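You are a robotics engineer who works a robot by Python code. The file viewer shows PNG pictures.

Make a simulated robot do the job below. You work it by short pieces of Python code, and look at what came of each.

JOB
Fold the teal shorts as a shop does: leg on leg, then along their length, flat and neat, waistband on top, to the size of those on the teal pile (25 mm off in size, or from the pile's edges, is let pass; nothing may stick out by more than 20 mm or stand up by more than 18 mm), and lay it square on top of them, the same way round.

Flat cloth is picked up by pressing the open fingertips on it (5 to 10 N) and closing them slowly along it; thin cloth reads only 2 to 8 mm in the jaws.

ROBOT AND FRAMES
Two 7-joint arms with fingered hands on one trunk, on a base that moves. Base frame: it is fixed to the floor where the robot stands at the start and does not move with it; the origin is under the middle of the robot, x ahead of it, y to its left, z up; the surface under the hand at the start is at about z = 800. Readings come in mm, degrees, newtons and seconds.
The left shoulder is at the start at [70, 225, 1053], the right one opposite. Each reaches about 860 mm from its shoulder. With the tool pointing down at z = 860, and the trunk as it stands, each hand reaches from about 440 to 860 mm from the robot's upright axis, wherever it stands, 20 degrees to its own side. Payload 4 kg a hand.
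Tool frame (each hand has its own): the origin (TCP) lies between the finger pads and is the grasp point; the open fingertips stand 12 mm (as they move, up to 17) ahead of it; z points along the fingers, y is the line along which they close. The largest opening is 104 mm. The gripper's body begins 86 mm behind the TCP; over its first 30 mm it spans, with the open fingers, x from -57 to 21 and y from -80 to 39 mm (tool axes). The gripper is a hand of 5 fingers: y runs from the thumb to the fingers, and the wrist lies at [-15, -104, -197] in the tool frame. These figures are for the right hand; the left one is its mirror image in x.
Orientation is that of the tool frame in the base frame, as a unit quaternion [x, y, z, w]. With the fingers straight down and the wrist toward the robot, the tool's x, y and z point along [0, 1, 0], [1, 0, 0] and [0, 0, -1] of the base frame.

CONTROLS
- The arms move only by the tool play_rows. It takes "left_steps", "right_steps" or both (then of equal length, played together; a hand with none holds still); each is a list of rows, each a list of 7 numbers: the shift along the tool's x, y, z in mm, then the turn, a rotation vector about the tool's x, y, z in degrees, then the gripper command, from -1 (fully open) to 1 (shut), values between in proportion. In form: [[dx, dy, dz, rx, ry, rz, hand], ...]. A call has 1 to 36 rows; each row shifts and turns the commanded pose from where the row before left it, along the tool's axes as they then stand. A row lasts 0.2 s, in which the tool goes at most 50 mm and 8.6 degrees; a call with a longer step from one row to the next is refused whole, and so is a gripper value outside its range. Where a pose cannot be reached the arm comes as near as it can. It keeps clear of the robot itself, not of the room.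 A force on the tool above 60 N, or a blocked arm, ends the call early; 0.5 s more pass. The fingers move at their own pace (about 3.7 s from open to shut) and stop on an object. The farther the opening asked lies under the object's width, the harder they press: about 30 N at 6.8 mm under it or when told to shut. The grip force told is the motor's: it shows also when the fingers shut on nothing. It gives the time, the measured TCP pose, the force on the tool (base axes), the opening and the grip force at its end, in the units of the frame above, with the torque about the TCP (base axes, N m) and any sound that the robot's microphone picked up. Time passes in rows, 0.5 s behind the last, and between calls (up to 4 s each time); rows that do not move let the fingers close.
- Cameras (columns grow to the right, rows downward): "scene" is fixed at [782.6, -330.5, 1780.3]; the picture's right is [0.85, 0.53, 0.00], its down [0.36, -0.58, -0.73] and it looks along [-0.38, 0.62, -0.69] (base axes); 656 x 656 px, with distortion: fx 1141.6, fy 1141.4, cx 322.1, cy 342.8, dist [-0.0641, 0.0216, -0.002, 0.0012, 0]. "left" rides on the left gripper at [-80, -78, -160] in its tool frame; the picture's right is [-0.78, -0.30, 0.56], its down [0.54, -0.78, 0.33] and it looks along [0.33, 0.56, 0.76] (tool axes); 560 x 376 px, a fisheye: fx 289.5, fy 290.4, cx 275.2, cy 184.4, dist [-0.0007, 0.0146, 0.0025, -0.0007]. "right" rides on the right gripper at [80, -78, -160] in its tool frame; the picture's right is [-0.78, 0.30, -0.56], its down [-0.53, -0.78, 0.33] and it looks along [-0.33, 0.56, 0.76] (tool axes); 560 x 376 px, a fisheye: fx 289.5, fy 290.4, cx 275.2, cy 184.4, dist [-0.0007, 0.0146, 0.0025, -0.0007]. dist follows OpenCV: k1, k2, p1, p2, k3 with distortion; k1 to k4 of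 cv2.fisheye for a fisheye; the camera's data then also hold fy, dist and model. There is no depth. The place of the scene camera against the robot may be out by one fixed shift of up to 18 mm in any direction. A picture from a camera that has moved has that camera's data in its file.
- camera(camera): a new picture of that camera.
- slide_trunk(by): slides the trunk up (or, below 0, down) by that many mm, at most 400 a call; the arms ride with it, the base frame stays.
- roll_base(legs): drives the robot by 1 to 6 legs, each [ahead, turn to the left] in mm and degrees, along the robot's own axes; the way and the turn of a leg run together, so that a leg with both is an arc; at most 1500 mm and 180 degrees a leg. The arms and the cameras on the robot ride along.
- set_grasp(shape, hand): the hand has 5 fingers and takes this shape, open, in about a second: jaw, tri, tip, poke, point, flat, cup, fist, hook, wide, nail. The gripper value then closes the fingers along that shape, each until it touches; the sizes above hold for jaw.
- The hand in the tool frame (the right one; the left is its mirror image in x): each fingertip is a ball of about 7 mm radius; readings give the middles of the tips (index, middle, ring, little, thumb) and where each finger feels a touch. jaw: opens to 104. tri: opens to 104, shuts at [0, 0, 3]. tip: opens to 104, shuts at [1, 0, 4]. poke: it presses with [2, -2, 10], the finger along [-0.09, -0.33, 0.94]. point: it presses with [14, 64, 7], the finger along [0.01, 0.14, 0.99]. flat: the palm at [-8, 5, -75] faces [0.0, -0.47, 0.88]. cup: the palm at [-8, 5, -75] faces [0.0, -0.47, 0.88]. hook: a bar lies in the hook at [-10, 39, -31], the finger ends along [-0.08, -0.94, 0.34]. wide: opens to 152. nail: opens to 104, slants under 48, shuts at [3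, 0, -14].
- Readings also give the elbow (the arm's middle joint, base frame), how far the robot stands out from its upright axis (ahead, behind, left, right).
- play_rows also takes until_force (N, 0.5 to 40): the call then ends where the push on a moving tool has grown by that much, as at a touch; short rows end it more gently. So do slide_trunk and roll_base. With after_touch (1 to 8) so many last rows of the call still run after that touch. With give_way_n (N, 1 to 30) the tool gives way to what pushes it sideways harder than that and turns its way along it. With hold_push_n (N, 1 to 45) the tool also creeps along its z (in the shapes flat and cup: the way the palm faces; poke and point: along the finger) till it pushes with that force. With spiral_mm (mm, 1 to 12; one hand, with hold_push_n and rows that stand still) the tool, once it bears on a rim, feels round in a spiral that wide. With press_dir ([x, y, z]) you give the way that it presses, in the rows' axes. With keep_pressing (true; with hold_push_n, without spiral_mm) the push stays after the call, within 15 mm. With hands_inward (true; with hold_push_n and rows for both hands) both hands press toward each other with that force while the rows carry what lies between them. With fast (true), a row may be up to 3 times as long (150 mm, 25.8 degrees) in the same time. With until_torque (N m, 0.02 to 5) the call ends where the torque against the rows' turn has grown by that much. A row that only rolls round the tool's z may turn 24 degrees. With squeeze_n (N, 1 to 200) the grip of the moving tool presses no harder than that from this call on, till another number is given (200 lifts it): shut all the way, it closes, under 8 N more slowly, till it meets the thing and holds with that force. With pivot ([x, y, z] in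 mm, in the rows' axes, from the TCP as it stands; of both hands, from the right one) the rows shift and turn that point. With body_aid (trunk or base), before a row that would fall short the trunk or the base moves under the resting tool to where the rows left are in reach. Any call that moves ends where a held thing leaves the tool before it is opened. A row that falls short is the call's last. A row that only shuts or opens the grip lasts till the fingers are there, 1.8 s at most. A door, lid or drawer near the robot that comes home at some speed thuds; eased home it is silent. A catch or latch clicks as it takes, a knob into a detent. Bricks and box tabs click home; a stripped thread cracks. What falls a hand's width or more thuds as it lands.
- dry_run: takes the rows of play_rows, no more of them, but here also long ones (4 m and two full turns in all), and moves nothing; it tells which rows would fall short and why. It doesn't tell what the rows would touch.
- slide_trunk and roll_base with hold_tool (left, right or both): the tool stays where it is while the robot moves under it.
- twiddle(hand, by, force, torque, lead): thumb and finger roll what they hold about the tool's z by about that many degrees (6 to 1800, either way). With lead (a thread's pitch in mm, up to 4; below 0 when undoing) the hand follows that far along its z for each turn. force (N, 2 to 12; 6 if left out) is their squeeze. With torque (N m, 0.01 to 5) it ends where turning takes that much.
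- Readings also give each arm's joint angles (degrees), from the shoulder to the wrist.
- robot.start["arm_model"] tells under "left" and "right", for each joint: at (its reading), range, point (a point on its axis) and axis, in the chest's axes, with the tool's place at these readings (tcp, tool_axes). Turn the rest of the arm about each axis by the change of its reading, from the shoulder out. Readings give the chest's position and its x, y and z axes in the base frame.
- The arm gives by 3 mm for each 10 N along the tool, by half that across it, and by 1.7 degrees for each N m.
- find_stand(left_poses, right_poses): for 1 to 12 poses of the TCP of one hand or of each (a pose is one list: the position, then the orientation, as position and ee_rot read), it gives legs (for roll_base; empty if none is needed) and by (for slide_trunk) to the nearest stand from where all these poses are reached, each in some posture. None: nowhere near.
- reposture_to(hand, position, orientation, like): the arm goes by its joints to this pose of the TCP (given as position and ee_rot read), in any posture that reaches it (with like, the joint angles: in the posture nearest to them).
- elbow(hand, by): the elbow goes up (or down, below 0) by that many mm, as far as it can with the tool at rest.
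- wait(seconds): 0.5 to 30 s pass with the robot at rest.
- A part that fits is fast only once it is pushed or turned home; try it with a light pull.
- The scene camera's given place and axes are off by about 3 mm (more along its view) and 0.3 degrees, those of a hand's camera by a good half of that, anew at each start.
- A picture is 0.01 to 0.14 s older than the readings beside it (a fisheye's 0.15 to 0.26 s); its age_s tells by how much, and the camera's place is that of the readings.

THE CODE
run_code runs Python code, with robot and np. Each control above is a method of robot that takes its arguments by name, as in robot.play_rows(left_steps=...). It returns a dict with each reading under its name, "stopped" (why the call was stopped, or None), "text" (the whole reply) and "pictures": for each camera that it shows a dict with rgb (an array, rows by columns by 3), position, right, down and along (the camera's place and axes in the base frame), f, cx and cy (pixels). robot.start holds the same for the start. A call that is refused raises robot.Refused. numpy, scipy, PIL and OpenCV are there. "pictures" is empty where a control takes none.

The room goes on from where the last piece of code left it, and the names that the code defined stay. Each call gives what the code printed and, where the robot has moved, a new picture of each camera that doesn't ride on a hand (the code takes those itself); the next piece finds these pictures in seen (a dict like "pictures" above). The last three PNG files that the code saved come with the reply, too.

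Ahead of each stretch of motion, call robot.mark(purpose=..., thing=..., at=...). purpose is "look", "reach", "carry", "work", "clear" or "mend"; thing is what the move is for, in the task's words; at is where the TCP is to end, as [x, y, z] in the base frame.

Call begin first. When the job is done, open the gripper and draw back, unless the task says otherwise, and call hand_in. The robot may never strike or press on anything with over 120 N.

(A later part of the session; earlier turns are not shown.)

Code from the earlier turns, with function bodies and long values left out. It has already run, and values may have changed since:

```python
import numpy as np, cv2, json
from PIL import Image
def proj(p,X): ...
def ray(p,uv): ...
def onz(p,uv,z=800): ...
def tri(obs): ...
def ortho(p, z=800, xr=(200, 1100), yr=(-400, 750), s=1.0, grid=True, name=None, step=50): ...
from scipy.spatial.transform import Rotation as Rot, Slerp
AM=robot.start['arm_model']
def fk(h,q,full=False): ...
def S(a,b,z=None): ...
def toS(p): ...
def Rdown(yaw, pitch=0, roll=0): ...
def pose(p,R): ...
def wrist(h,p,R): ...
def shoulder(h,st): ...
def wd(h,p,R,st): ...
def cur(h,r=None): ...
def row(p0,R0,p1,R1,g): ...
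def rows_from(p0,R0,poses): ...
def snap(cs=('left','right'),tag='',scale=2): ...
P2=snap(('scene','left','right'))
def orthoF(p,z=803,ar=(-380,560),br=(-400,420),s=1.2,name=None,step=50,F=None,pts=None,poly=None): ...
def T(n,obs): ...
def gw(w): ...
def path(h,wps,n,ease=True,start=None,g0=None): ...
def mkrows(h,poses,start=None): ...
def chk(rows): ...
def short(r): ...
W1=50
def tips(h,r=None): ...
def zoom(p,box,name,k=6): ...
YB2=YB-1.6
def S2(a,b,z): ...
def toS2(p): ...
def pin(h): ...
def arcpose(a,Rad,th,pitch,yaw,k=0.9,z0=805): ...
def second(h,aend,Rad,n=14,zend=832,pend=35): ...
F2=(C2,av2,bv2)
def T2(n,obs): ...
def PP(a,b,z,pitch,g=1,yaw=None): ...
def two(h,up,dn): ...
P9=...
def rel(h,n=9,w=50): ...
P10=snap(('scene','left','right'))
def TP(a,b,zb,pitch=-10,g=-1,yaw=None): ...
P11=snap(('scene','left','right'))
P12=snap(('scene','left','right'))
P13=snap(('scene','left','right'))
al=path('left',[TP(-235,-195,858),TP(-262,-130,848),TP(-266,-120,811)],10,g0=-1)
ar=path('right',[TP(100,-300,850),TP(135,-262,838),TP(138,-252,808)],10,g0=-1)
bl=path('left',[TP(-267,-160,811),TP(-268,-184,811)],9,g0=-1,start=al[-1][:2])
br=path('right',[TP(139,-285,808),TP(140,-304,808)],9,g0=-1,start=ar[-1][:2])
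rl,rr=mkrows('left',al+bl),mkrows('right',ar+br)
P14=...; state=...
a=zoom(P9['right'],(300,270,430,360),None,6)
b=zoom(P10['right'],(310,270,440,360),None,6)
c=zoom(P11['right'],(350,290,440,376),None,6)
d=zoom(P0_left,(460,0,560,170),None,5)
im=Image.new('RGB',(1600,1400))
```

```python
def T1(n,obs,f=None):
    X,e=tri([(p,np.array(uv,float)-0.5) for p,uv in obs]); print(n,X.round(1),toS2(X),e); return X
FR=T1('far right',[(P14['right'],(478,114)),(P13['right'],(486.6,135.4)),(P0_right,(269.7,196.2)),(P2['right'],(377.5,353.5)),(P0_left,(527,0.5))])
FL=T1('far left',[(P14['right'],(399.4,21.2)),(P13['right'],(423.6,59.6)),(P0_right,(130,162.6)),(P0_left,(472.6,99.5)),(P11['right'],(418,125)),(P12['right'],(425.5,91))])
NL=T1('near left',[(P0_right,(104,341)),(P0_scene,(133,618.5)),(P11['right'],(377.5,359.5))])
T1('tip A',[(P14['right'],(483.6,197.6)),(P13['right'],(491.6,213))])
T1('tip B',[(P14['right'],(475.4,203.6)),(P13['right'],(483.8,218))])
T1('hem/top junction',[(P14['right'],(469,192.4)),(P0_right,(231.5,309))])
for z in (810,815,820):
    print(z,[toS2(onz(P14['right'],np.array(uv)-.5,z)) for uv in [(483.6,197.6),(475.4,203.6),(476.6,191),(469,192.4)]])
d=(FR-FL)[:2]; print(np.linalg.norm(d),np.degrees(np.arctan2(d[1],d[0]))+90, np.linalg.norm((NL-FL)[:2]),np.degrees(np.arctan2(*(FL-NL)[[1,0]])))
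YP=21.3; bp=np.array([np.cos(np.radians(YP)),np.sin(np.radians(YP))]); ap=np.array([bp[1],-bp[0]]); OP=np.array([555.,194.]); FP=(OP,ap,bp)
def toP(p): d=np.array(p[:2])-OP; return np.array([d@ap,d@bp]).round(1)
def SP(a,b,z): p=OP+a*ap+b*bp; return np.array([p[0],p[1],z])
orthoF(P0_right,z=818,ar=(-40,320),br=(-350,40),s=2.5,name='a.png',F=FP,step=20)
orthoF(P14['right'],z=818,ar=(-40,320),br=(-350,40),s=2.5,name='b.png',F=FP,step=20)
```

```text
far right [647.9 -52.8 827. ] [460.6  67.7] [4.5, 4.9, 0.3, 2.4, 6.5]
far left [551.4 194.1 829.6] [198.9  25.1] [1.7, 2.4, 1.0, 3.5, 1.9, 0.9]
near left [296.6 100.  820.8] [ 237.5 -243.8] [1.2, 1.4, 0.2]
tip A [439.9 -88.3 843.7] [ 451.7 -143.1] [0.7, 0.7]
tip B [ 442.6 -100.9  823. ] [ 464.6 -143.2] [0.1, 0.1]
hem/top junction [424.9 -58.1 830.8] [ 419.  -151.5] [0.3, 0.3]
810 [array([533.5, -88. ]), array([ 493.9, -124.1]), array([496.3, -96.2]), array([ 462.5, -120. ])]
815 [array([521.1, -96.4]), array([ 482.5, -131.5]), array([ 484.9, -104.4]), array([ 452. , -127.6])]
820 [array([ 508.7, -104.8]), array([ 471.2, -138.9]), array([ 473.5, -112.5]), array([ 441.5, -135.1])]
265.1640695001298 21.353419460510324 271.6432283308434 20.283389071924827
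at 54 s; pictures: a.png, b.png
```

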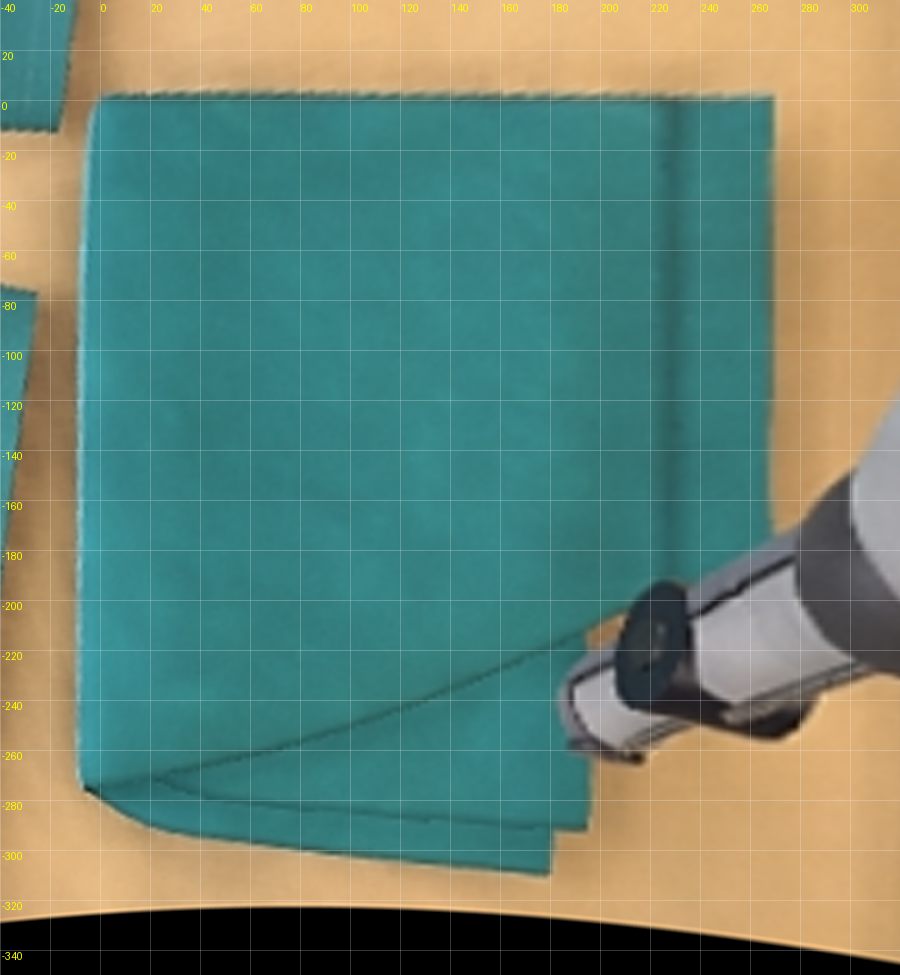

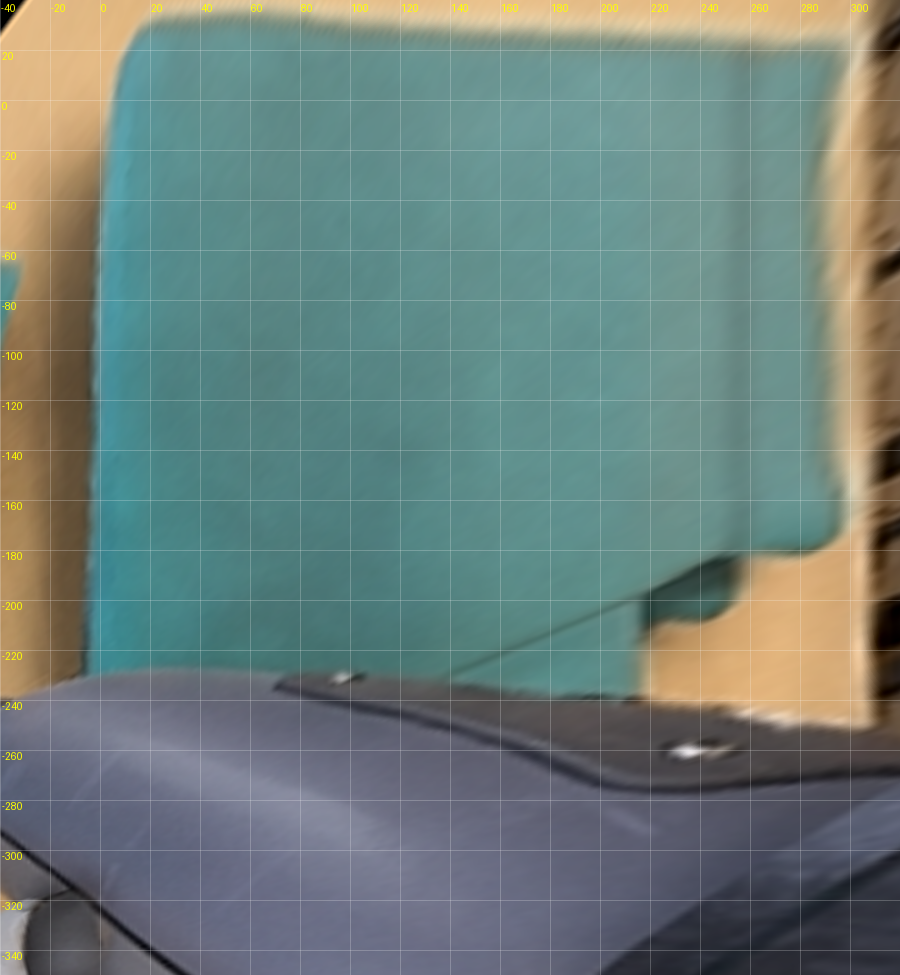

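```python
def emu(poses,stand,dz=0):
    x0,y0,h0=state['robot x, y, heading']; x1,y1,h1=stand
    Rz=Rot.from_euler('z',h0-h1,degrees=True).as_matrix()
    return [(Rz@(np.array(p)-[x1,y1,0])+[x0,y0,-dz],Rz@R,g) for p,R,g in poses]
def fold2poses(h,ths,tilt=35):
    out=[]
    for th in ths:
        t=np.radians(th); x=th/180
        a=-25-235*np.cos(t); z=815+200*np.sin(t)+20*x
        if h=='left': out.append((S2(a,-175,z),Rdown(YB2-90,-tilt*x),1))
        else: out.append((S2(a,-42,z),Rdown(YB2+90,tilt*x),1))
    return out
def trial(stand,dz,L,Rr):
    r=robot.dry_run(left_steps=mkrows('left',emu(L,stand,dz)),right_steps=mkrows('right',emu(Rr,stand,dz)))
    return ' | '.join(l[:170] for l in r['text'].split('\n') if 'fingertips' not in l)
for stand in [(34,121,30),(34,121,38),(10,107,38),(-10,150,30)]:
  for dz in (0,120):
    L=[(S2(-270,-175,930),Rdown(YB2-45),0),(S2(-270,-175,930),Rdown(YB2-90),0)]+fold2poses('left',range(0,181,20))
    Rr=[(S2(-20,-42,930),Rdown(YB2+45),0),(S2(-270,-42,930),Rdown(YB2+90),0)]+fold2poses('right',range(0,181,20))
    print(stand,dz,trial(stand,dz,L,Rr))
```

```text
(34, 121, 30) 0 right hand would fall short: row 2, 3, 4, 5, 6, 7, 8, 9, 10, 11, 12 (row 2: joint 7 at its end (1 is at the shoulder); short by 48.0 mm and 9.0 degrees; another posture o
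(34, 121, 30) 120 right hand would fall short: row 2, 3, 4, 5, 6, 7, 8, 9, 10, 11, 12 (row 2: joint 7 at its end (1 is at the shoulder); short by 43.0 mm and 8.0 degrees; another posture o
(34, 121, 38) 0 left hand would fall short: row 12 (row 12: the arm would meet the robot's body; short by 11.0 mm and 1.0 degrees; no clear posture reaches the last pose from here; with  | right hand would fall short: row 2, 3, 4, 5, 8, 9, 10, 11, 12 (row 2: joint 7 at its end (1 is at the shoulder); short by 28.0 mm and 5.0 degrees; another posture of the 
(34, 121, 38) 120 left hand would fall short: row 12 (row 12: the arm would meet the robot's body; short by 18.0 mm and 1.0 degrees; no clear posture reaches the last pose from here; with  | right hand would fall short: row 2, 3, 4, 5, 8, 9, 10, 11, 12 (row 2: joint 7 at its end (1 is at the shoulder); short by 23.0 mm and 4.0 degrees; another posture of the 
(10, 107, 38) 0 left hand would fall short: row 12 (row 12: the arm would meet the robot's body; short by 8.0 mm and 0.0 degrees; no clear posture reaches the last pose from here; it doe | right hand would fall short: row 2, 3, 4, 5, 6, 7, 8, 9, 10, 11, 12 (row 2: joint 7 at its end (1 is at the shoulder); short by 44.0 mm and 8.0 degrees; another posture o
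(10, 107, 38) 120 left hand would fall short: row 12 (row 12: the arm would meet the robot's body; short by 11.0 mm and 1.0 degrees; no clear posture reaches the last pose from here; it do | right hand would fall short: row 2, 3, 4, 5, 6, 7, 8, 9, 10, 11, 12 (row 2: joint 7 at its end (1 is at the shoulder); short by 40.0 mm and 7.0 degrees; another posture o
(-10, 150, 30) 0 right hand would fall short: row 2, 3, 4, 5, 6, 7, 8, 9, 10, 11, 12 (row 2: joint 7 at its end (1 is at the shoulder); short by 59.0 mm and 11.0 degrees; another posture 
(-10, 150, 30) 120 left hand would fall short: row 12 (row 12: the arm would meet the robot's body; short by 11.0 mm and 1.0 degrees; no clear posture reaches the last pose from here; it do | right hand would fall short: row 2, 3, 4, 5, 6, 7, 8, 9, 10, 11, 12 (row 2: joint 7 at its end (1 is at the shoulder); short by 55.0 mm and 10.0 degrees; another posture
at 54 s; pictures: scene
```

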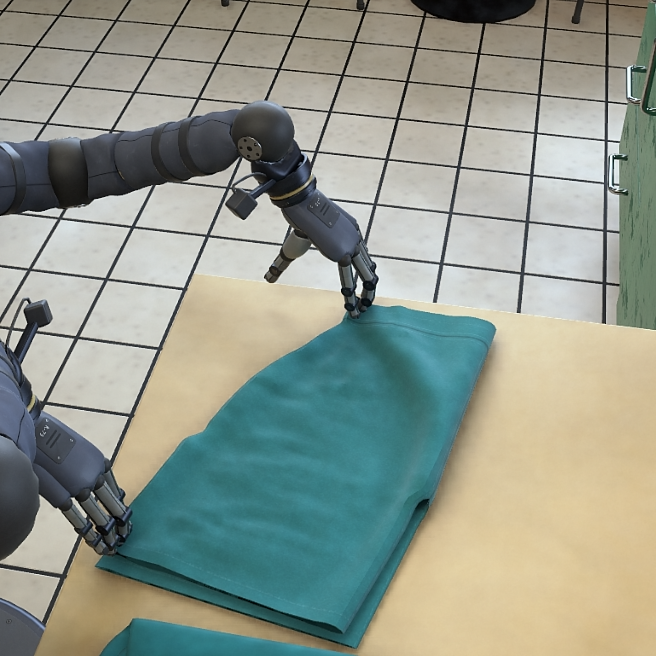

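```python
def fkj(h,q):
    m=AM[h]; R=np.eye(3); t=np.zeros(3); pts=[]; axs=[]
    for i in range(7):
        p=np.array(m['point'][i]); ax=np.array(m['axis'][i]); ax=ax/np.linalg.norm(ax)
        pts.append(R@p+t); axs.append(R@ax)
        th=np.radians(q[i]-m['at'][i]); K=np.array([[0,-ax[2],ax[1]],[ax[2],0,-ax[0]],[-ax[1],ax[0],0]])
        Ri=np.eye(3)+np.sin(th)*K+(1-np.cos(th))*K@K
        t=R@(p-Ri@p)+t; R=R@Ri
    P=R@np.array(m['tcp'])+t; Rt=R@np.array(m['tool_axes']).T
    J=np.array([np.r_[np.cross(a,P-p),a*300] for a,p in zip(axs,pts)]).T
    return P,Rt,J,pts
def tochest(p,R,stand,dz):
    Rz=Rot.from_euler('z',-stand[2],degrees=True).as_matrix()
    return Rz@(np.array(p)-[stand[0],stand[1],1053+dz]),Rz@R
def fromchest(p,stand,dz): return Rot.from_euler('z',stand[2],degrees=True).as_matrix()@p+[stand[0],stand[1],1053+dz]
def ikstep(h,q,p,R,it=12,lim=True):
    rg=np.array(AM[h]['range']); q=np.array(q,float)
    for i in range(it):
        P,Rt,J,pts=fkj(h,q); e=np.r_[p-P,300*Rot.from_matrix(R@Rt.T).as_rotvec()]
        if np.linalg.norm(e)<0.3: break
        dq=J.T@np.linalg.solve(J@J.T+100*np.eye(6),e); s=np.abs(dq).max()
        if s>0.2: dq*=0.2/s
        q=q+np.degrees(dq)
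        if lim: q=np.clip(q,rg[:,0],rg[:,1])
    return q,np.linalg.norm(e),pts
def manifold(h,p,R,q0):
    # all elbow swivels on this branch
    q,e,pts=ikstep(h,q0,p,R,60,False); out=[]
    for sgn in (1,-1):
        qq=q.copy(); prev=None
        for k in range(45):
            n=np.linalg.svd(fkj(h,qq)[2])[2][-1]
            if prev is None: n=n*sgn
            elif n@prev<0: n=-n
            prev=n; qq,e,pts=ikstep(h,qq+6*n,p,R,6,False); out.append((sgn*(k+1),qq.copy(),pts[3],e))
    out.sort(key=lambda t:t[0]); return out
def margin(h,q): rg=np.array(AM[h]['range']); return np.minimum(q-rg[:,0],rg[:,1]-q).min()
stand=(34,121,34)
for nm,h,ps,q0 in [('R grasp','right',fold2poses('right',[0])[0],[70,0,0,50,-50,70,0]),('R end','right',fold2poses('right',[180])[0],[50,40,30,100,-60,70,0]),
                   ('L grasp','left',fold2poses('left',[0])[0],[50,47,-30,91,59,-89,4]),('L end','left',fold2poses('left',[180])[0],[70,0,-30,91,59,-89,4])]:
    p,R=tochest(ps[0],ps[1],stand,60); print(nm)
    for k,q,el,e in manifold(h,p,R,q0)[::6]:
        E=fromchest(el,stand,60); print('  ',k,q.round().astype(int),'m',round(margin(h,q)),'elbow',toS2(E),round(E[2]),round(e))
```

```text
R grasp
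   -45 [ 106  -42  170   47 -293   37  107] m -129 elbow [  50.8 -204.3] 1162 0
   -39 [ 101  -50  146   47 -270   46  104] m -106 elbow [  34.3 -237.1] 1140 0
   -33 [  91  -56  119   47 -252   54  106] m -88 elbow [  25.9 -260.1] 1108 0
   -27 [  78  -58   90   47 -237   61  110] m -73 elbow [  25.3 -271.9] 1074 0
   -21 [  65  -56   61   47 -222   67  116] m -58 elbow [  31.4 -273.8] 1038 0
   -15 [  55  -50   33   47 -205   72  124] m -41 elbow [  45.3 -263.7] 1001 0
   -9 [  50  -41    7   47 -185   75  134] m -21 elbow [  68.1 -238.1] 969 0
   -3 [  51  -31  -17   47 -164   74  145] m -8 elbow [  96.5 -198.6] 953 0
   4 [  58  -20  -44   47 -138   67  157] m 3 elbow [ 127.2 -146.8] 966 0
   10 [  68  -14  -67   47 -116   58  165] m 7 elbow [ 143.5 -110.4] 1001 0
   16 [ 78 -12 -90  47 -93  47 169] m 3 elbow [146.3 -90.9] 1049 0
   22 [  88  -14 -111   47  -68   37  166] m 6 elbow [136.8 -90.9] 1096 0
   28 [  96  -18 -129   47  -41   30  157] m 5 elbow [ 120.8 -104.8] 1131 0
   34 [ 101  -23 -144   47  -12   27  143] m 0 elbow [ 103.8 -124.5] 1153 0
   40 [ 104  -29 -158   47   17   27  128] m -11 elbow [  86.3 -147.9] 1165 0
R end
   -45 [ 115   78 -155  116   16   31   46] m -8 elbow [ 615.  -157.5] 1129 0
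   -39 [  95   83 -131  116    3   30   57] m 16 elbow [ 625.4 -172.6] 1105 0
   -33 [  72   84 -105  116   -4   30   63] m 28 elbow [ 629.7 -180.9] 1091 0
   -27 [ 48  84 -80 116 -10  30  68] m 28 elbow [ 632.4 -187.6] 1080 0
   -21 [ 24  83 -54 116 -16  31  74] m 28 elbow [ 634.8 -195.3] 1067 0
   -15 [  2  80 -30 116 -27  33  83] m 28 elbow [ 636.8 -208.4] 1044 0
   -9 [-11  70 -10 116 -45  39  98] m 28 elbow [ 632.1 -235. ] 994 0
   -3 [-13  53   4 116 -65  54 112] m 28 elbow [ 599.  -271.6] 916 0
   4 [ -7  29  17 116 -83  79 120] m 28 elbow [ 504.9 -301.4] 827 0
   10 [  1   9  29 116 -95 101 120] m 14 elbow [ 393.6 -300.1] 789 0
   16 [  13   -7   43  116 -110  123  115] m -8 elbow [ 284.4 -274.6] 796 0
   22 [  27  -19   58  116 -128  139  103] m -24 elbow [ 204.3 -237.6] 835 0
   28 [  40  -24   72  116 -150  148   86] m -33 elbow [ 159.2 -203.4] 880 0
   34 [  51  -27   83  116 -174  152   65] m -37 elbow [ 135.8 -175. ] 923 0
   40 [  62  -27   95  117 -198  151   44] m -36 elbow [ 124.3 -148.1] 968 0
L grasp
   -45 [  73  -27   84   93  -72 -125 -176] m -10 elbow [ -56.3 -196.7] 1026 0
   -39 [  58  -24   64   93  -53 -138 -167] m -23 elbow [ -65.6 -223.9] 957 0
   -33 [  48  -17   48   93  -29 -147 -151] m -32 elbow [ -88.7 -257. ] 907 0
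   -27 [  41   -9   36   93   -3 -150 -132] m -35 elbow [-117.4 -289.5] 876 0
   -21 [  36   -1   26   93   23 -148 -112] m -33 elbow [-152.1 -323.8] 856 0
   -15 [  32   10   14   93   49 -140  -95] m -25 elbow [-199.9 -365.4] 847 0
   -9 [  30   25   -1   93   71 -126  -84] m -11 elbow [-264.4 -413.7] 864 0
   -3 [  33   42  -20   93   89 -109  -80] m 6 elbow [-328.7 -452.3] 914 0
   4 [ 47  56 -48  93 105 -91 -82] m 24 elbow [-375.6 -469.5] 989 0
   10 [ 65  61 -74  93 115 -80 -86] m 35 elbow [-392.6 -467.6] 1045 0
   16 [  85   61 -101   93  125  -72  -91] m 39 elbow [-397.7 -457.7] 1094 0
   22 [ 103   57 -127   93  138  -64  -99] m 20 elbow [-392.9 -439.3] 1145 0
   28 [ 116   48 -149   93  155  -57 -111] m -2 elbow [-373.7 -408.4] 1198 0
   34 [ 123   36 -167   93  177  -54 -128] m -20 elbow [-337.8 -366.3] 1243 0
   40 [ 124   22 -182   93  201  -56 -145] m -37 elbow [-287.4 -317.6] 1269 0
L end
   -45 [-91 -73 -81  92 -88 -80 -97] m -50 elbow [ 254.1 -465.2] 1111 0
   -39 [-63 -70 -63  92 -79 -90 -96] m -47 elbow [ 250.8 -470.2] 1062 0
   -33 [ -36  -64  -51   92  -67 -102  -92] m -41 elbow [ 232.8 -464.8] 997 0
   -27 [ -13  -53  -48   92  -48 -116  -83] m -30 elbow [ 190.8 -439.1] 929 0
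   -21 [   5  -43  -51   92  -25 -126  -67] m -20 elbow [ 134.8 -397.2] 884 0
   -15 [  19  -35  -56   92    0 -129  -49] m -14 elbow [  77.8 -349.8] 870 0
   -9 [  34  -28  -64   92   26 -126  -30] m -11 elbow [  22.3 -299.4] 881 0
   -3 [  50  -22  -73   92   49 -116  -15] m -1 elbow [ -29.5 -247.4] 924 0
   4 [ 72 -18 -88  92  73 -96  -4] m 5 elbow [ -68.  -198.9] 1017 0
   10 [  91  -20 -101   92   91  -77   -1] m 3 elbow [ -66.2 -184.7] 1116 0
   16 [ 110  -25 -113   92  110  -58   -5] m -2 elbow [ -31.2 -200.8] 1207 0
   22 [ 126  -32 -122   92  134  -43  -16] m -9 elbow [  20.8 -236.9] 1265 0
   28 [ 139  -39 -127   92  160  -36  -34] m -16 elbow [  70.2 -276. ] 1291 0
   34 [ 151  -46 -130   92  186  -34  -54] m -23 elbow [ 114.2 -313.4] 1297 0
   40 [ 164  -54 -132   92  213  -38  -73] m -49 elbow [ 158.1 -353.5] 1286 0
at 54 s; pictures: none, as the robot has not moved
```

```python
import time
def best(h,ps,stand,dz):
    p,R=tochest(ps[0],ps[1],stand,dz); sg=1 if h=='left' else -1
    w=p+R@np.array([15*sg,-104,-197]); D=np.linalg.norm(w-[70,225*sg,0])
    if D>632 or D<245: return f'D{D:.0f}'
    res=[]
    for k,q,el,e in manifold(h,p,R,[70,30,-30*sg,80,60*sg,-70*sg,0]):
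        q=q.copy(); q[[0,2,4,6]]=(q[[0,2,4,6]]+180)%360-180
        z=fromchest(el,stand,dz)[2]
        if e<3 and z>885 and q[1]<85:
            rg=np.array(AM[h]['range']); m=np.minimum(q-rg[:,0],rg[:,1]-q); m[3]=99; res.append((m.min(),q))
    if not res: return 'none'
    m,q=max(res,key=lambda t:t[0]); return f'{m:.0f}/{D:.0f}'
LY,RY=YB2-90,YB2+90
keys={
 'F2g':((S2(-270,-175,813),Rdown(LY)),(S2(-270,-42,813),Rdown(RY)),0),
 'F2a':((S2(-25,-175,1020),Rdown(LY,-15)),(S2(-25,-42,1020),Rdown(RY,15)),100),
 'F2e':((S2(210,-175,840),Rdown(LY,-30)),(S2(210,-42,840),Rdown(RY,30)),100),
 'Tg Ln':((S2(-12,-245,815),Rdown(LY)),(S2(-12,-45,815),Rdown(RY)),150),
 'Tg Lf':((S2(-12,-45,815),Rdown(LY)),(S2(-12,-245,815),Rdown(RY)),150),
 'Th Ln':((SP(280,-245,1090),Rdown(YP-90,10)),(SP(280,-45,1090),Rdown(YP+90,-10)),200),
 'Th Lf':((SP(280,-45,1090),Rdown(YP-90,10)),(SP(280,-245,1090),Rdown(YP+90,-10)),200),
 'Te Ln':((SP(35,-245,855),Rdown(YP-90,45)),(SP(35,-45,855),Rdown(YP+90,-45)),200),
 'Te Lf':((SP(35,-45,855),Rdown(YP-90,45)),(SP(35,-245,855),Rdown(YP+90,-45)),200)}
t0=time.time()
for k,(L,Rr,dz) in keys.items():
    hs=(30,45,60) if k=='F2g' else (45,30,15,0,-15)
    print(k,[(hd,best('left',L,(20,112,hd),dz),best('right',Rr,(20,112,hd),dz)) for hd in hs],round(time.time()-t0))
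```

```text
F2g [(30, '36/470', 'D633'), (45, '33/523', '12/574'), (60, '28/583', '7/512')] 0
F2a [(45, '43/424', '7/361'), (30, '46/364', '21/421'), (15, '44/305', '32/482'), (0, '31/253', '15/540'), (-15, 'D218', '-6/593')] 1
F2e [(45, '-2/508', '41/369'), (30, '13/464', '76/401'), (15, '29/415', '70/448'), (0, '42/360', '52/503'), (-15, '42/302', '29/560')] 2
Tg Ln [(45, '55/399', '24/422'), (30, '61/346', '25/478'), (15, '71/299', '23/534'), (0, '29/265', '6/587'), (-15, '19/252', 'D635')] 3
Tg Lf [(45, '25/580', '9/313'), (30, '49/523', '18/360'), (15, '61/468', '26/406'), (0, '63/420', '13/448'), (-15, '38/388', '6/485')] 4
Th Ln [(45, '-32/592', '12/451'), (30, '-16/560', 'none'), (15, '1/519', '34/513'), (0, '18/471', '33/566'), (-15, '36/416', '24/626')] 5
Th Lf [(45, 'D722', '3/326'), (30, 'D677', '9/324'), (15, '-4/625', '23/349'), (0, '23/568', 'none'), (-15, '47/506', '38/450')] 6
Te Ln [(45, '29/496', '16/401'), (30, '42/458', '18/454'), (15, '53/420', '23/510'), (0, '67/386', '18/567'), (-15, '73/359', '-6/619')] 7
Te Lf [(45, 'D645', '21/251'), (30, '22/596', '17/296'), (15, '39/546', '11/345'), (0, '49/499', '9/394'), (-15, '52/460', '15/440')] 8
at 54 s; pictures: none, as the robot has not moved
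```

```python
for hd in (45,52):
  stand=(30,118,hd)
  p,R=tochest(*fold2poses('right',[0])[0][:2],stand,0); print(hd)
  for k,q,el,e in manifold('right',p,R,[70,0,0,50,-50,70,0])[36::6]:
        E=fromchest(el,stand,0); print('  ',k,q.round().astype(int),'m',round(margin('right',q)),'elbow',toS2(E),round(E[2]),round(e))
  L=[(S2(-270,-175,930),Rdown(YB2-35),0),(S2(-270,-175,880),Rdown(YB2-90),0)]+fold2poses('left',range(0,101,20))
  Rr=[(S2(-120,-42,930),Rdown(YB2+55),0),(S2(-270,-42,880),Rdown(YB2+90),0)]+fold2poses('right',range(0,101,20))
  print(stand,trial(stand,0,L,Rr))
```

```text
45
   -9 [  49  -35    7   67 -184   90  137] m -20 elbow [  39.8 -235.5] 890 0
   -3 [  50  -21  -14   67 -163   88  152] m 1 elbow [  77.2 -178. ] 872 0
   4 [  58   -6  -39   67 -139   80  167] m 5 elbow [ 119.6 -107. ] 892 0
   10 [  69    3  -61   67 -120   68  177] m -5 elbow [145.2 -59. ] 941 0
   16 [  82    7  -84   67 -101   54  183] m -11 elbow [155. -34.] 1008 0
   22 [  95    6 -106   67  -81   40  183] m -11 elbow [148.4 -35.1] 1076 0
   28 [ 105    1 -125   67  -57   29  175] m -3 elbow [130.7 -56.2] 1129 0
   34 [ 112   -5 -139   67  -29   23  160] m 8 elbow [111.6 -82.4] 1161 0
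   40 [ 116  -11 -149   67   -1   21  141] m -2 elbow [  94.4 -107.8] 1178 0
(30, 118, 45) right hand would fall short: row 2, 3, 4, 8 (row 2: joint 7 at its end (1 is at the shoulder); short by 10.0 mm and 2.0 degrees; another posture of the arm reaches the la
52
   -9 [  47  -30    9   77 -184   95  137] m -20 elbow [  24.5 -236.5] 870 0
   -3 [  47  -15  -11   77 -164   93  153] m 0 elbow [  65.8 -172.5] 850 0
   4 [  54    1  -34   77 -141   84  170] m 2 elbow [112.8 -93.1] 870 0
   10 [  64   12  -56   77 -123   72  181] m -9 elbow [141.7 -38.6] 923 0
   16 [  79   18  -79   77 -107   58  188] m -16 elbow [153.9  -8.2] 993 0
   22 [  94   18 -103   77  -91   43  191] m -19 elbow [149.2  -4.8] 1068 0
   28 [ 106   12 -124   77  -70   29  187] m -15 elbow [130.6 -25.4] 1133 0
   34 [ 114    6 -139   77  -44   20  173] m -1 elbow [109.2 -54.4] 1172 0
   40 [ 118    0 -148   77  -17   16  153] m -1 elbow [ 92.6 -78.4] 1192 0
(30, 118, 52) every row is in reach
at 54 s; pictures: scene
```

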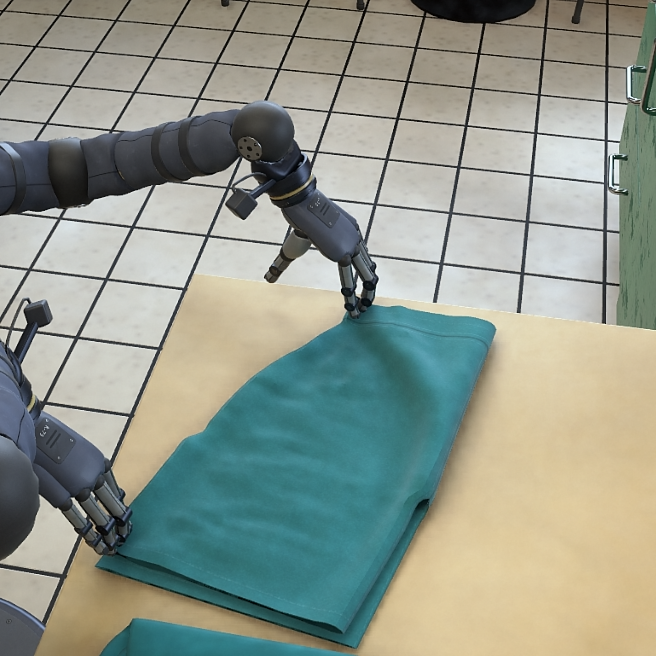

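```python
def best(h,ps,stand,dz,full=False):
    p,R=tochest(ps[0],ps[1],stand,dz); sg=1 if h=='left' else -1
    w=p+R@np.array([15*sg,-104,-197]); D=np.linalg.norm(w-[70,225*sg,0])
    if D>632 or D<245: return f'D{D:.0f}'
    res=[]
    for k,q,el,e in manifold(h,p,R,[70,30,-50,80,70,-70,0]):
        q=q.copy()
        if q[5]>0: q[4]+=180;q[5]*=-1;q[6]+=180
        q[[0,2,4,6]]=(q[[0,2,4,6]]+180)%360-180
        z=fromchest(el,stand,dz)[2]
        if e<3 and z>885 and q[1]<85:
            rg=np.array(AM[h]['range']); m=np.minimum(q-rg[:,0],rg[:,1]-q); m[3]=99; res.append((m.min(),q,z))
    if not res: return 'none'
    m,q,z=max(res,key=lambda t:t[0]); return (round(m),q.round(),round(z)) if full else f'{m:.0f}/{D:.0f}'
for k,(L,Rr,dz) in keys.items():
    hs=(30,38,45,60) if k=='F2g' else (45,30,15,0,-15)
    print(k,[(hd,best('left',L,(30,118,hd),dz),best('right',Rr,(30,118,hd),dz)) for hd in hs])
print(best('right',keys['F2g'][1],(30,118,42),0,True))
```

```text
F2g [(30, '36/459', '0/624'), (38, '36/486', '16/593'), (45, '34/512', '28/565'), (60, '29/571', '53/503')]
F2a [(45, '44/413', '68/349'), (30, '45/353', '58/410'), (15, '44/295', '37/471'), (0, 'D243', '17/529'), (-15, 'D207', '-4/581')]
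F2e [(45, '-2/501', 'none'), (30, '13/458', '57/392'), (15, '28/409', '56/438'), (0, '43/355', '49/492'), (-15, '41/298', '31/549')]
Tg Ln [(45, '56/389', '69/412'), (30, '62/336', '49/468'), (15, '71/290', '29/524'), (0, 'none', '9/577'), (-15, 'none', '-14/625')]
Tg Lf [(45, '27/570', '52/307'), (30, '51/512', '44/353'), (15, '62/457', '31/398'), (0, '64/410', '18/439'), (-15, 'none', '7/475')]
Th Ln [(45, '-32/588', 'none'), (30, '-16/557', '20/464'), (15, '-0/517', '34/504'), (0, '17/469', '31/557'), (-15, '34/415', '25/617')]
Th Lf [(45, 'D715', 'none'), (30, 'D671', 'none'), (15, '-3/620', 'none'), (0, '23/562', '35/386'), (-15, '46/501', '36/441')]
Te Ln [(45, '29/489', '41/391'), (30, '42/452', '39/443'), (15, '53/415', '38/500'), (0, '59/382', '20/556'), (-15, '47/356', '-2/608')]
Te Lf [(45, 'D636', 'D244'), (30, '24/587', '31/288'), (15, '40/538', '33/336'), (0, '49/492', '33/384'), (-15, '51/453', '22/429')]
(23, array([ 86.,   0., -91.,  59.,  87., -50.,  -1.]), 1027)
at 54 s; pictures: none, as the robot has not moved
```

```python
stand2=(23.4,140.4,42)
Lh=emu([(S2(-268,-175,915),Rdown(LY),gw(W1))],stand2)[0]
Rh=emu([(S2(-170,-42,985),Rdown(RY-15),gw(W1))],stand2)[0]
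print(Lh[0],toS2(Lh[0]),Rh[0],toS2(Rh[0]))
pL,RL_=cur('left'); pR,RR_=cur('right')
pl=path('left',[(pL+[0,0,35],RL_,-1),Lh],17,g0=-1)
pr=path('right',[(pR+[0,0,35],RR_,-1),(S2(120,-250,985),Rdown(YB2+25,10),gw(W1))],17,g0=-1)
rl,rr=mkrows('left',pl),mkrows('right',pr); print(chk(rl),chk(rr))
d=robot.dry_run(left_steps=rl,right_steps=rr)['text']; print(d.split('\n')[0])
if d.startswith('every row'):
    robot.mark(purpose="clear",thing="teal shorts",at=[float(v) for v in pr[-1][0]])
    state=robot.play_rows(left_steps=rl,right_steps=rr); print(short(state))
    P15=snap(('scene','left','right'))
st=state['robot x, y, heading']
bb=best('right',Rh[:2],st,0,True); print(bb)
q0=np.array(state['right_joint angles'])
for x in np.linspace(0,1,9):
    P,Rt,J,pts=fkj('right',q0+(bb[1]-q0)*x); print(round(x,2),toS2(fromchest(P,st,0)),round(fromchest(P,st,0)[2]),'wrist',round(fromchest(pts[5],st,0)[2]),'elbow',round(fromchest(pts[3],st,0)[2]))
```

```text
[178.65133494 425.12030645 915.        ] [-105.1 -291. ] [311.82217455 327.35258439 985.        ] [  18.4 -181.3]
(np.float64(20.9), np.float64(7.2)) (np.float64(16.3), np.float64(2.5))
every row is in reach
t=57.5 stopped=None
left: S=[-110.5 -271. ] z=915.7 toolz=[ 0.  0. -1.] yaw=-89.9 F=[0.6, 0.5, -0.4] w=50.2 gf=0.1 q=[73.0, 42.4, -53.0, 88.0, 113.4, -104.4, -68.9] el=[-93.0, 550.0, 991.0]
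right: S=[ 115.6 -235.3] z=984.2 toolz=[ 0.14  0.11 -0.98] yaw=37.3 F=[-1.0, -0.5, 0.9] w=49.4 gf=0.1 q=[123.8, 30.1, -100.8, 128.2, -110.5, 78.6, -84.2] el=[316.0, -148.0, 1215.0]
base [-148.1, 15.8, 30.0] chest z 1053.1
  left_fingertips: [[-6.5, 32.4, 4.8], [10.6, 32.8, 3.4], [26.9, 32.8, -0.9], [42.3, 35.0, -12.1], [0.2, -32.2, 4.0]]
  right_fingertips: [[6.4, 32.4, 4.1], [-11.0, 30.9, 3.8], [-27.4, 33.4, -0.2], [-41.6, 34.8, -12.4], [0.5, -32.4, 2.5]]
  left joints allow a turn about the tool's z of: [100.0, -230.0]
  right joints allow a turn about the tool's z of: [310.0, -60.0]
(45, array([107.,  22., -89.,  91.,  89., -63.,  29.]), 1143)
0.0 [ 120.7 -250.9] 984 wrist 1160 elbow 1214
0.12 [  70.6 -341.4] 971 wrist 1167 elbow 1207
0.25 [  13.5 -404.8] 1027 wrist 1173 elbow 1199
0.38 [ -39.8 -401.4] 1116 wrist 1178 elbow 1191
0.5 [ -74.  -329.9] 1184 wrist 1183 elbow 1182
0.62 [ -79.8 -227.8] 1193 wrist 1186 elbow 1173
0.75 [ -59.2 -148.5] 1140 wrist 1188 elbow 1164
0.88 [ -22.7 -130.7] 1058 wrist 1189 elbow 1155
1.0 [  18.7 -178.2] 993 wrist 1188 elbow 1145
at 57 s; pictures: scene, scene.png, left.png, right.png
```

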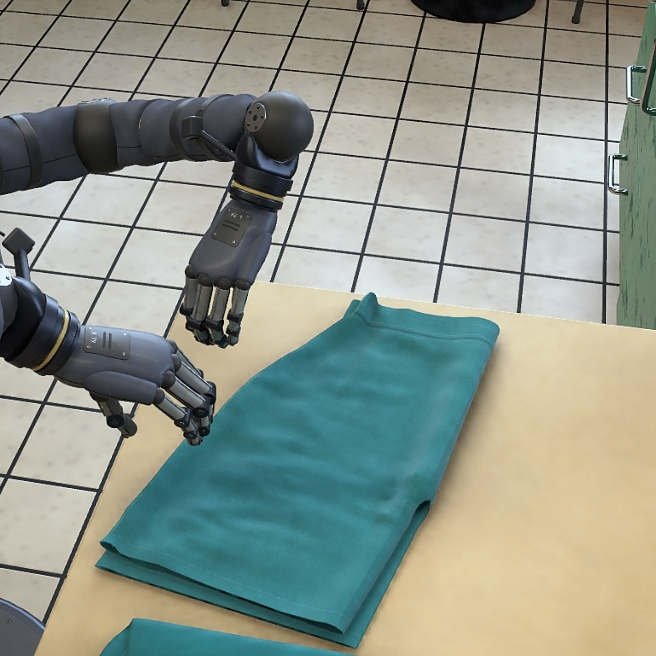

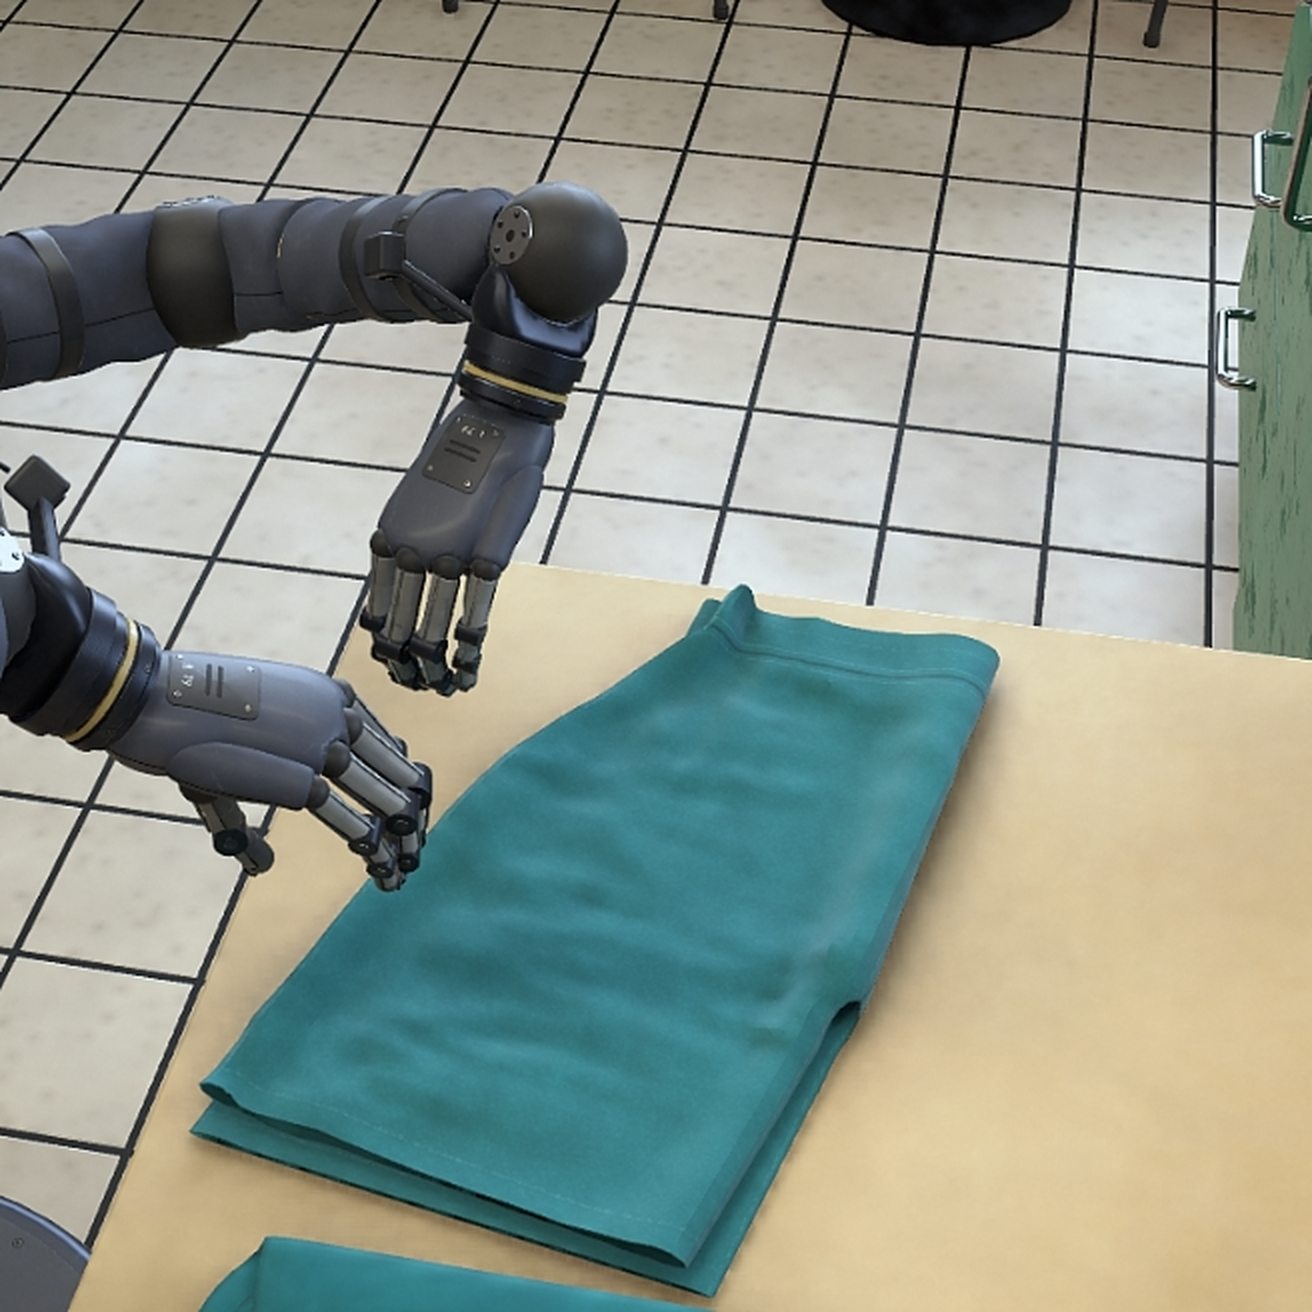

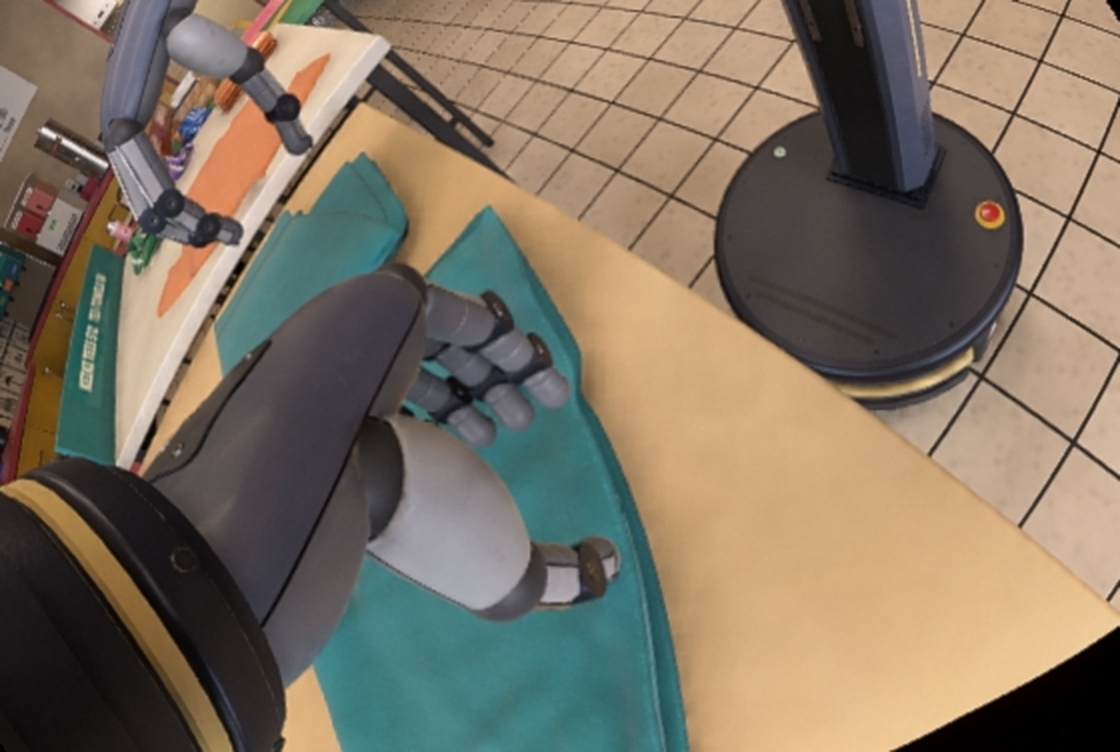

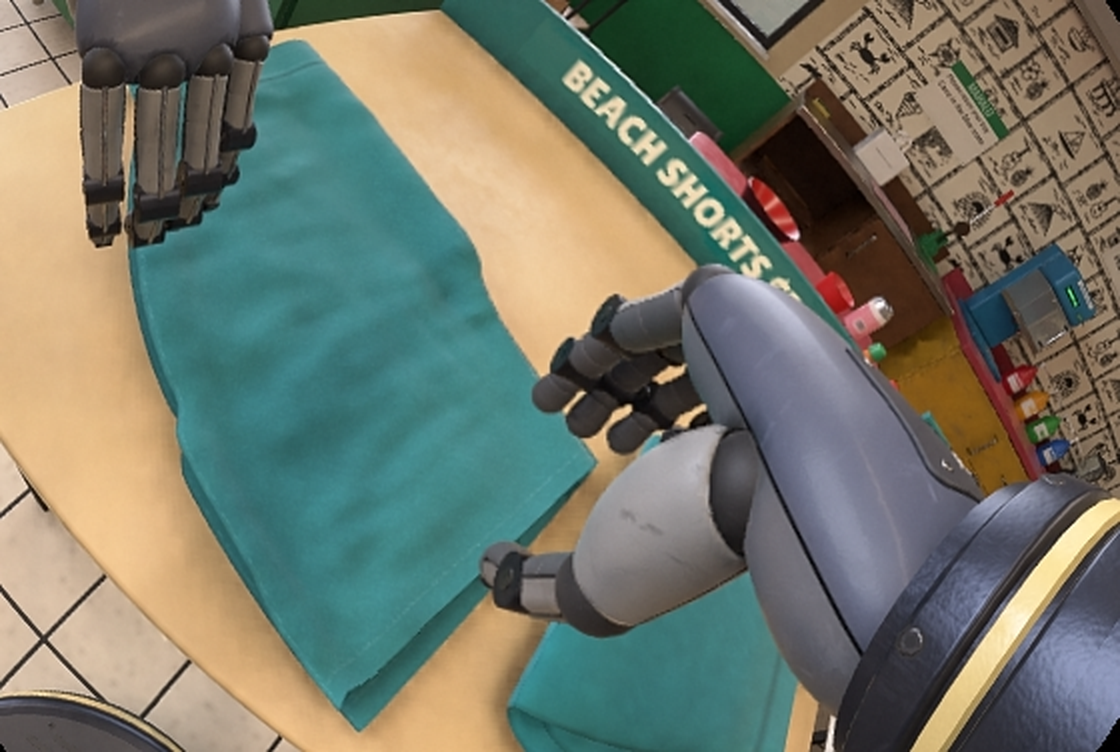

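```python
robot.mark(purpose="reach",thing="waistband of the teal shorts",at=[float(v) for v in Rh[0]])
try:
    ps=pose(Rh[0],Rh[1])
    state=robot.reposture_to(hand='right',position=ps[:3],orientation=ps[3:],like=[107,22,-89,91,89,-63,29]); print(short(state))
except robot.Refused as e: print('refused',e)
```

```text
t=62.4 stopped=None
left: S=[-110.5 -270.8] z=915.7 toolz=[ 0.  0. -1.] yaw=-89.8 F=[-0.3, 0.8, 0.9] w=50.2 gf=0.0 q=[72.9, 42.5, -53.0, 88.0, 113.3, -104.3, -68.9] el=[-93.0, 550.0, 991.0]
right: S=[  16.4 -163.6] z=984.9 toolz=[-0. -0. -1.] yaw=74.9 F=[-1.1, 0.5, 2.5] w=50.2 gf=0.0 q=[104.4, 21.7, -86.5, 91.6, 86.6, -65.5, 29.2] el=[342.0, -81.0, 1133.0]
base [-148.1, 15.8, 30.0] chest z 1053.8
  left_fingertips: [[-6.5, 32.4, 4.8], [10.6, 32.8, 3.4], [26.9, 32.8, -0.9], [42.3, 35.0, -12.1], [0.2, -32.2, 4.0]]
  right_fingertips: [[6.4, 32.4, 4.1], [-10.8, 31.5, 4.1], [-27.4, 33.4, -0.2], [-41.1, 34.9, -11.3], [1.1, -32.8, 1.9]]
at 62 s; pictures: scene
```

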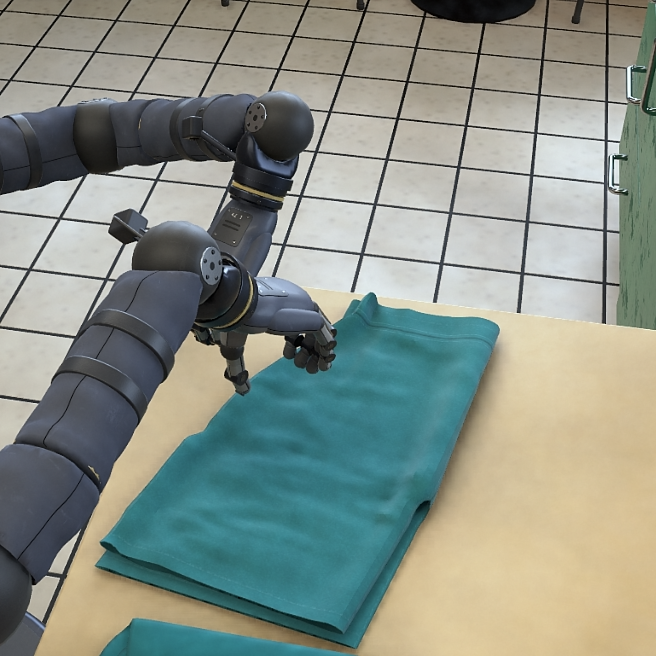

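```python
robot.mark(purpose="reach",thing="waistband of the teal shorts",at=[float(v) for v in S2(-268,-175,915)])
state=robot.roll_base(legs=[[212,12]]); print(short(state)); print(toS2(state['left_position']),toS2(state['right_position']))
P16=snap(('scene','left','right'))
```

```text
t=64.4 stopped=None
left: S=[-268.8 -149.4] z=914.8 toolz=[ 0. -0. -1.] yaw=-78.1 F=[1.3, 0.1, 0.0] w=50.2 gf=0.1 q=[72.9, 42.4, -53.0, 88.0, 113.3, -104.3, -68.9] el=[-33.0, 674.0, 991.0]
right: S=[-166.7  -18.9] z=984.3 toolz=[-0. -0. -1.] yaw=86.6 F=[-1.9, -0.4, 1.3] w=50.2 gf=0.1 q=[104.4, 21.6, -86.5, 91.6, 86.6, -65.5, 29.3] el=[521.0, 145.0, 1133.0]
base [25.9, 140.8, 42.1] chest z 1053.7
  left_fingertips: [[-6.5, 32.4, 4.8], [10.6, 32.8, 3.4], [26.9, 32.8, -0.9], [42.3, 35.0, -12.1], [0.2, -33.4, 2.6]]
  right_fingertips: [[6.4, 32.4, 4.1], [-10.8, 31.5, 4.1], [-27.4, 33.4, -0.2], [-41.1, 34.9, -11.3], [1.1, -32.8, 1.9]]
[-267.  -174.9] [-168.6  -41.6]
at 64 s; pictures: scene, scene.png, left.png, right.png
```

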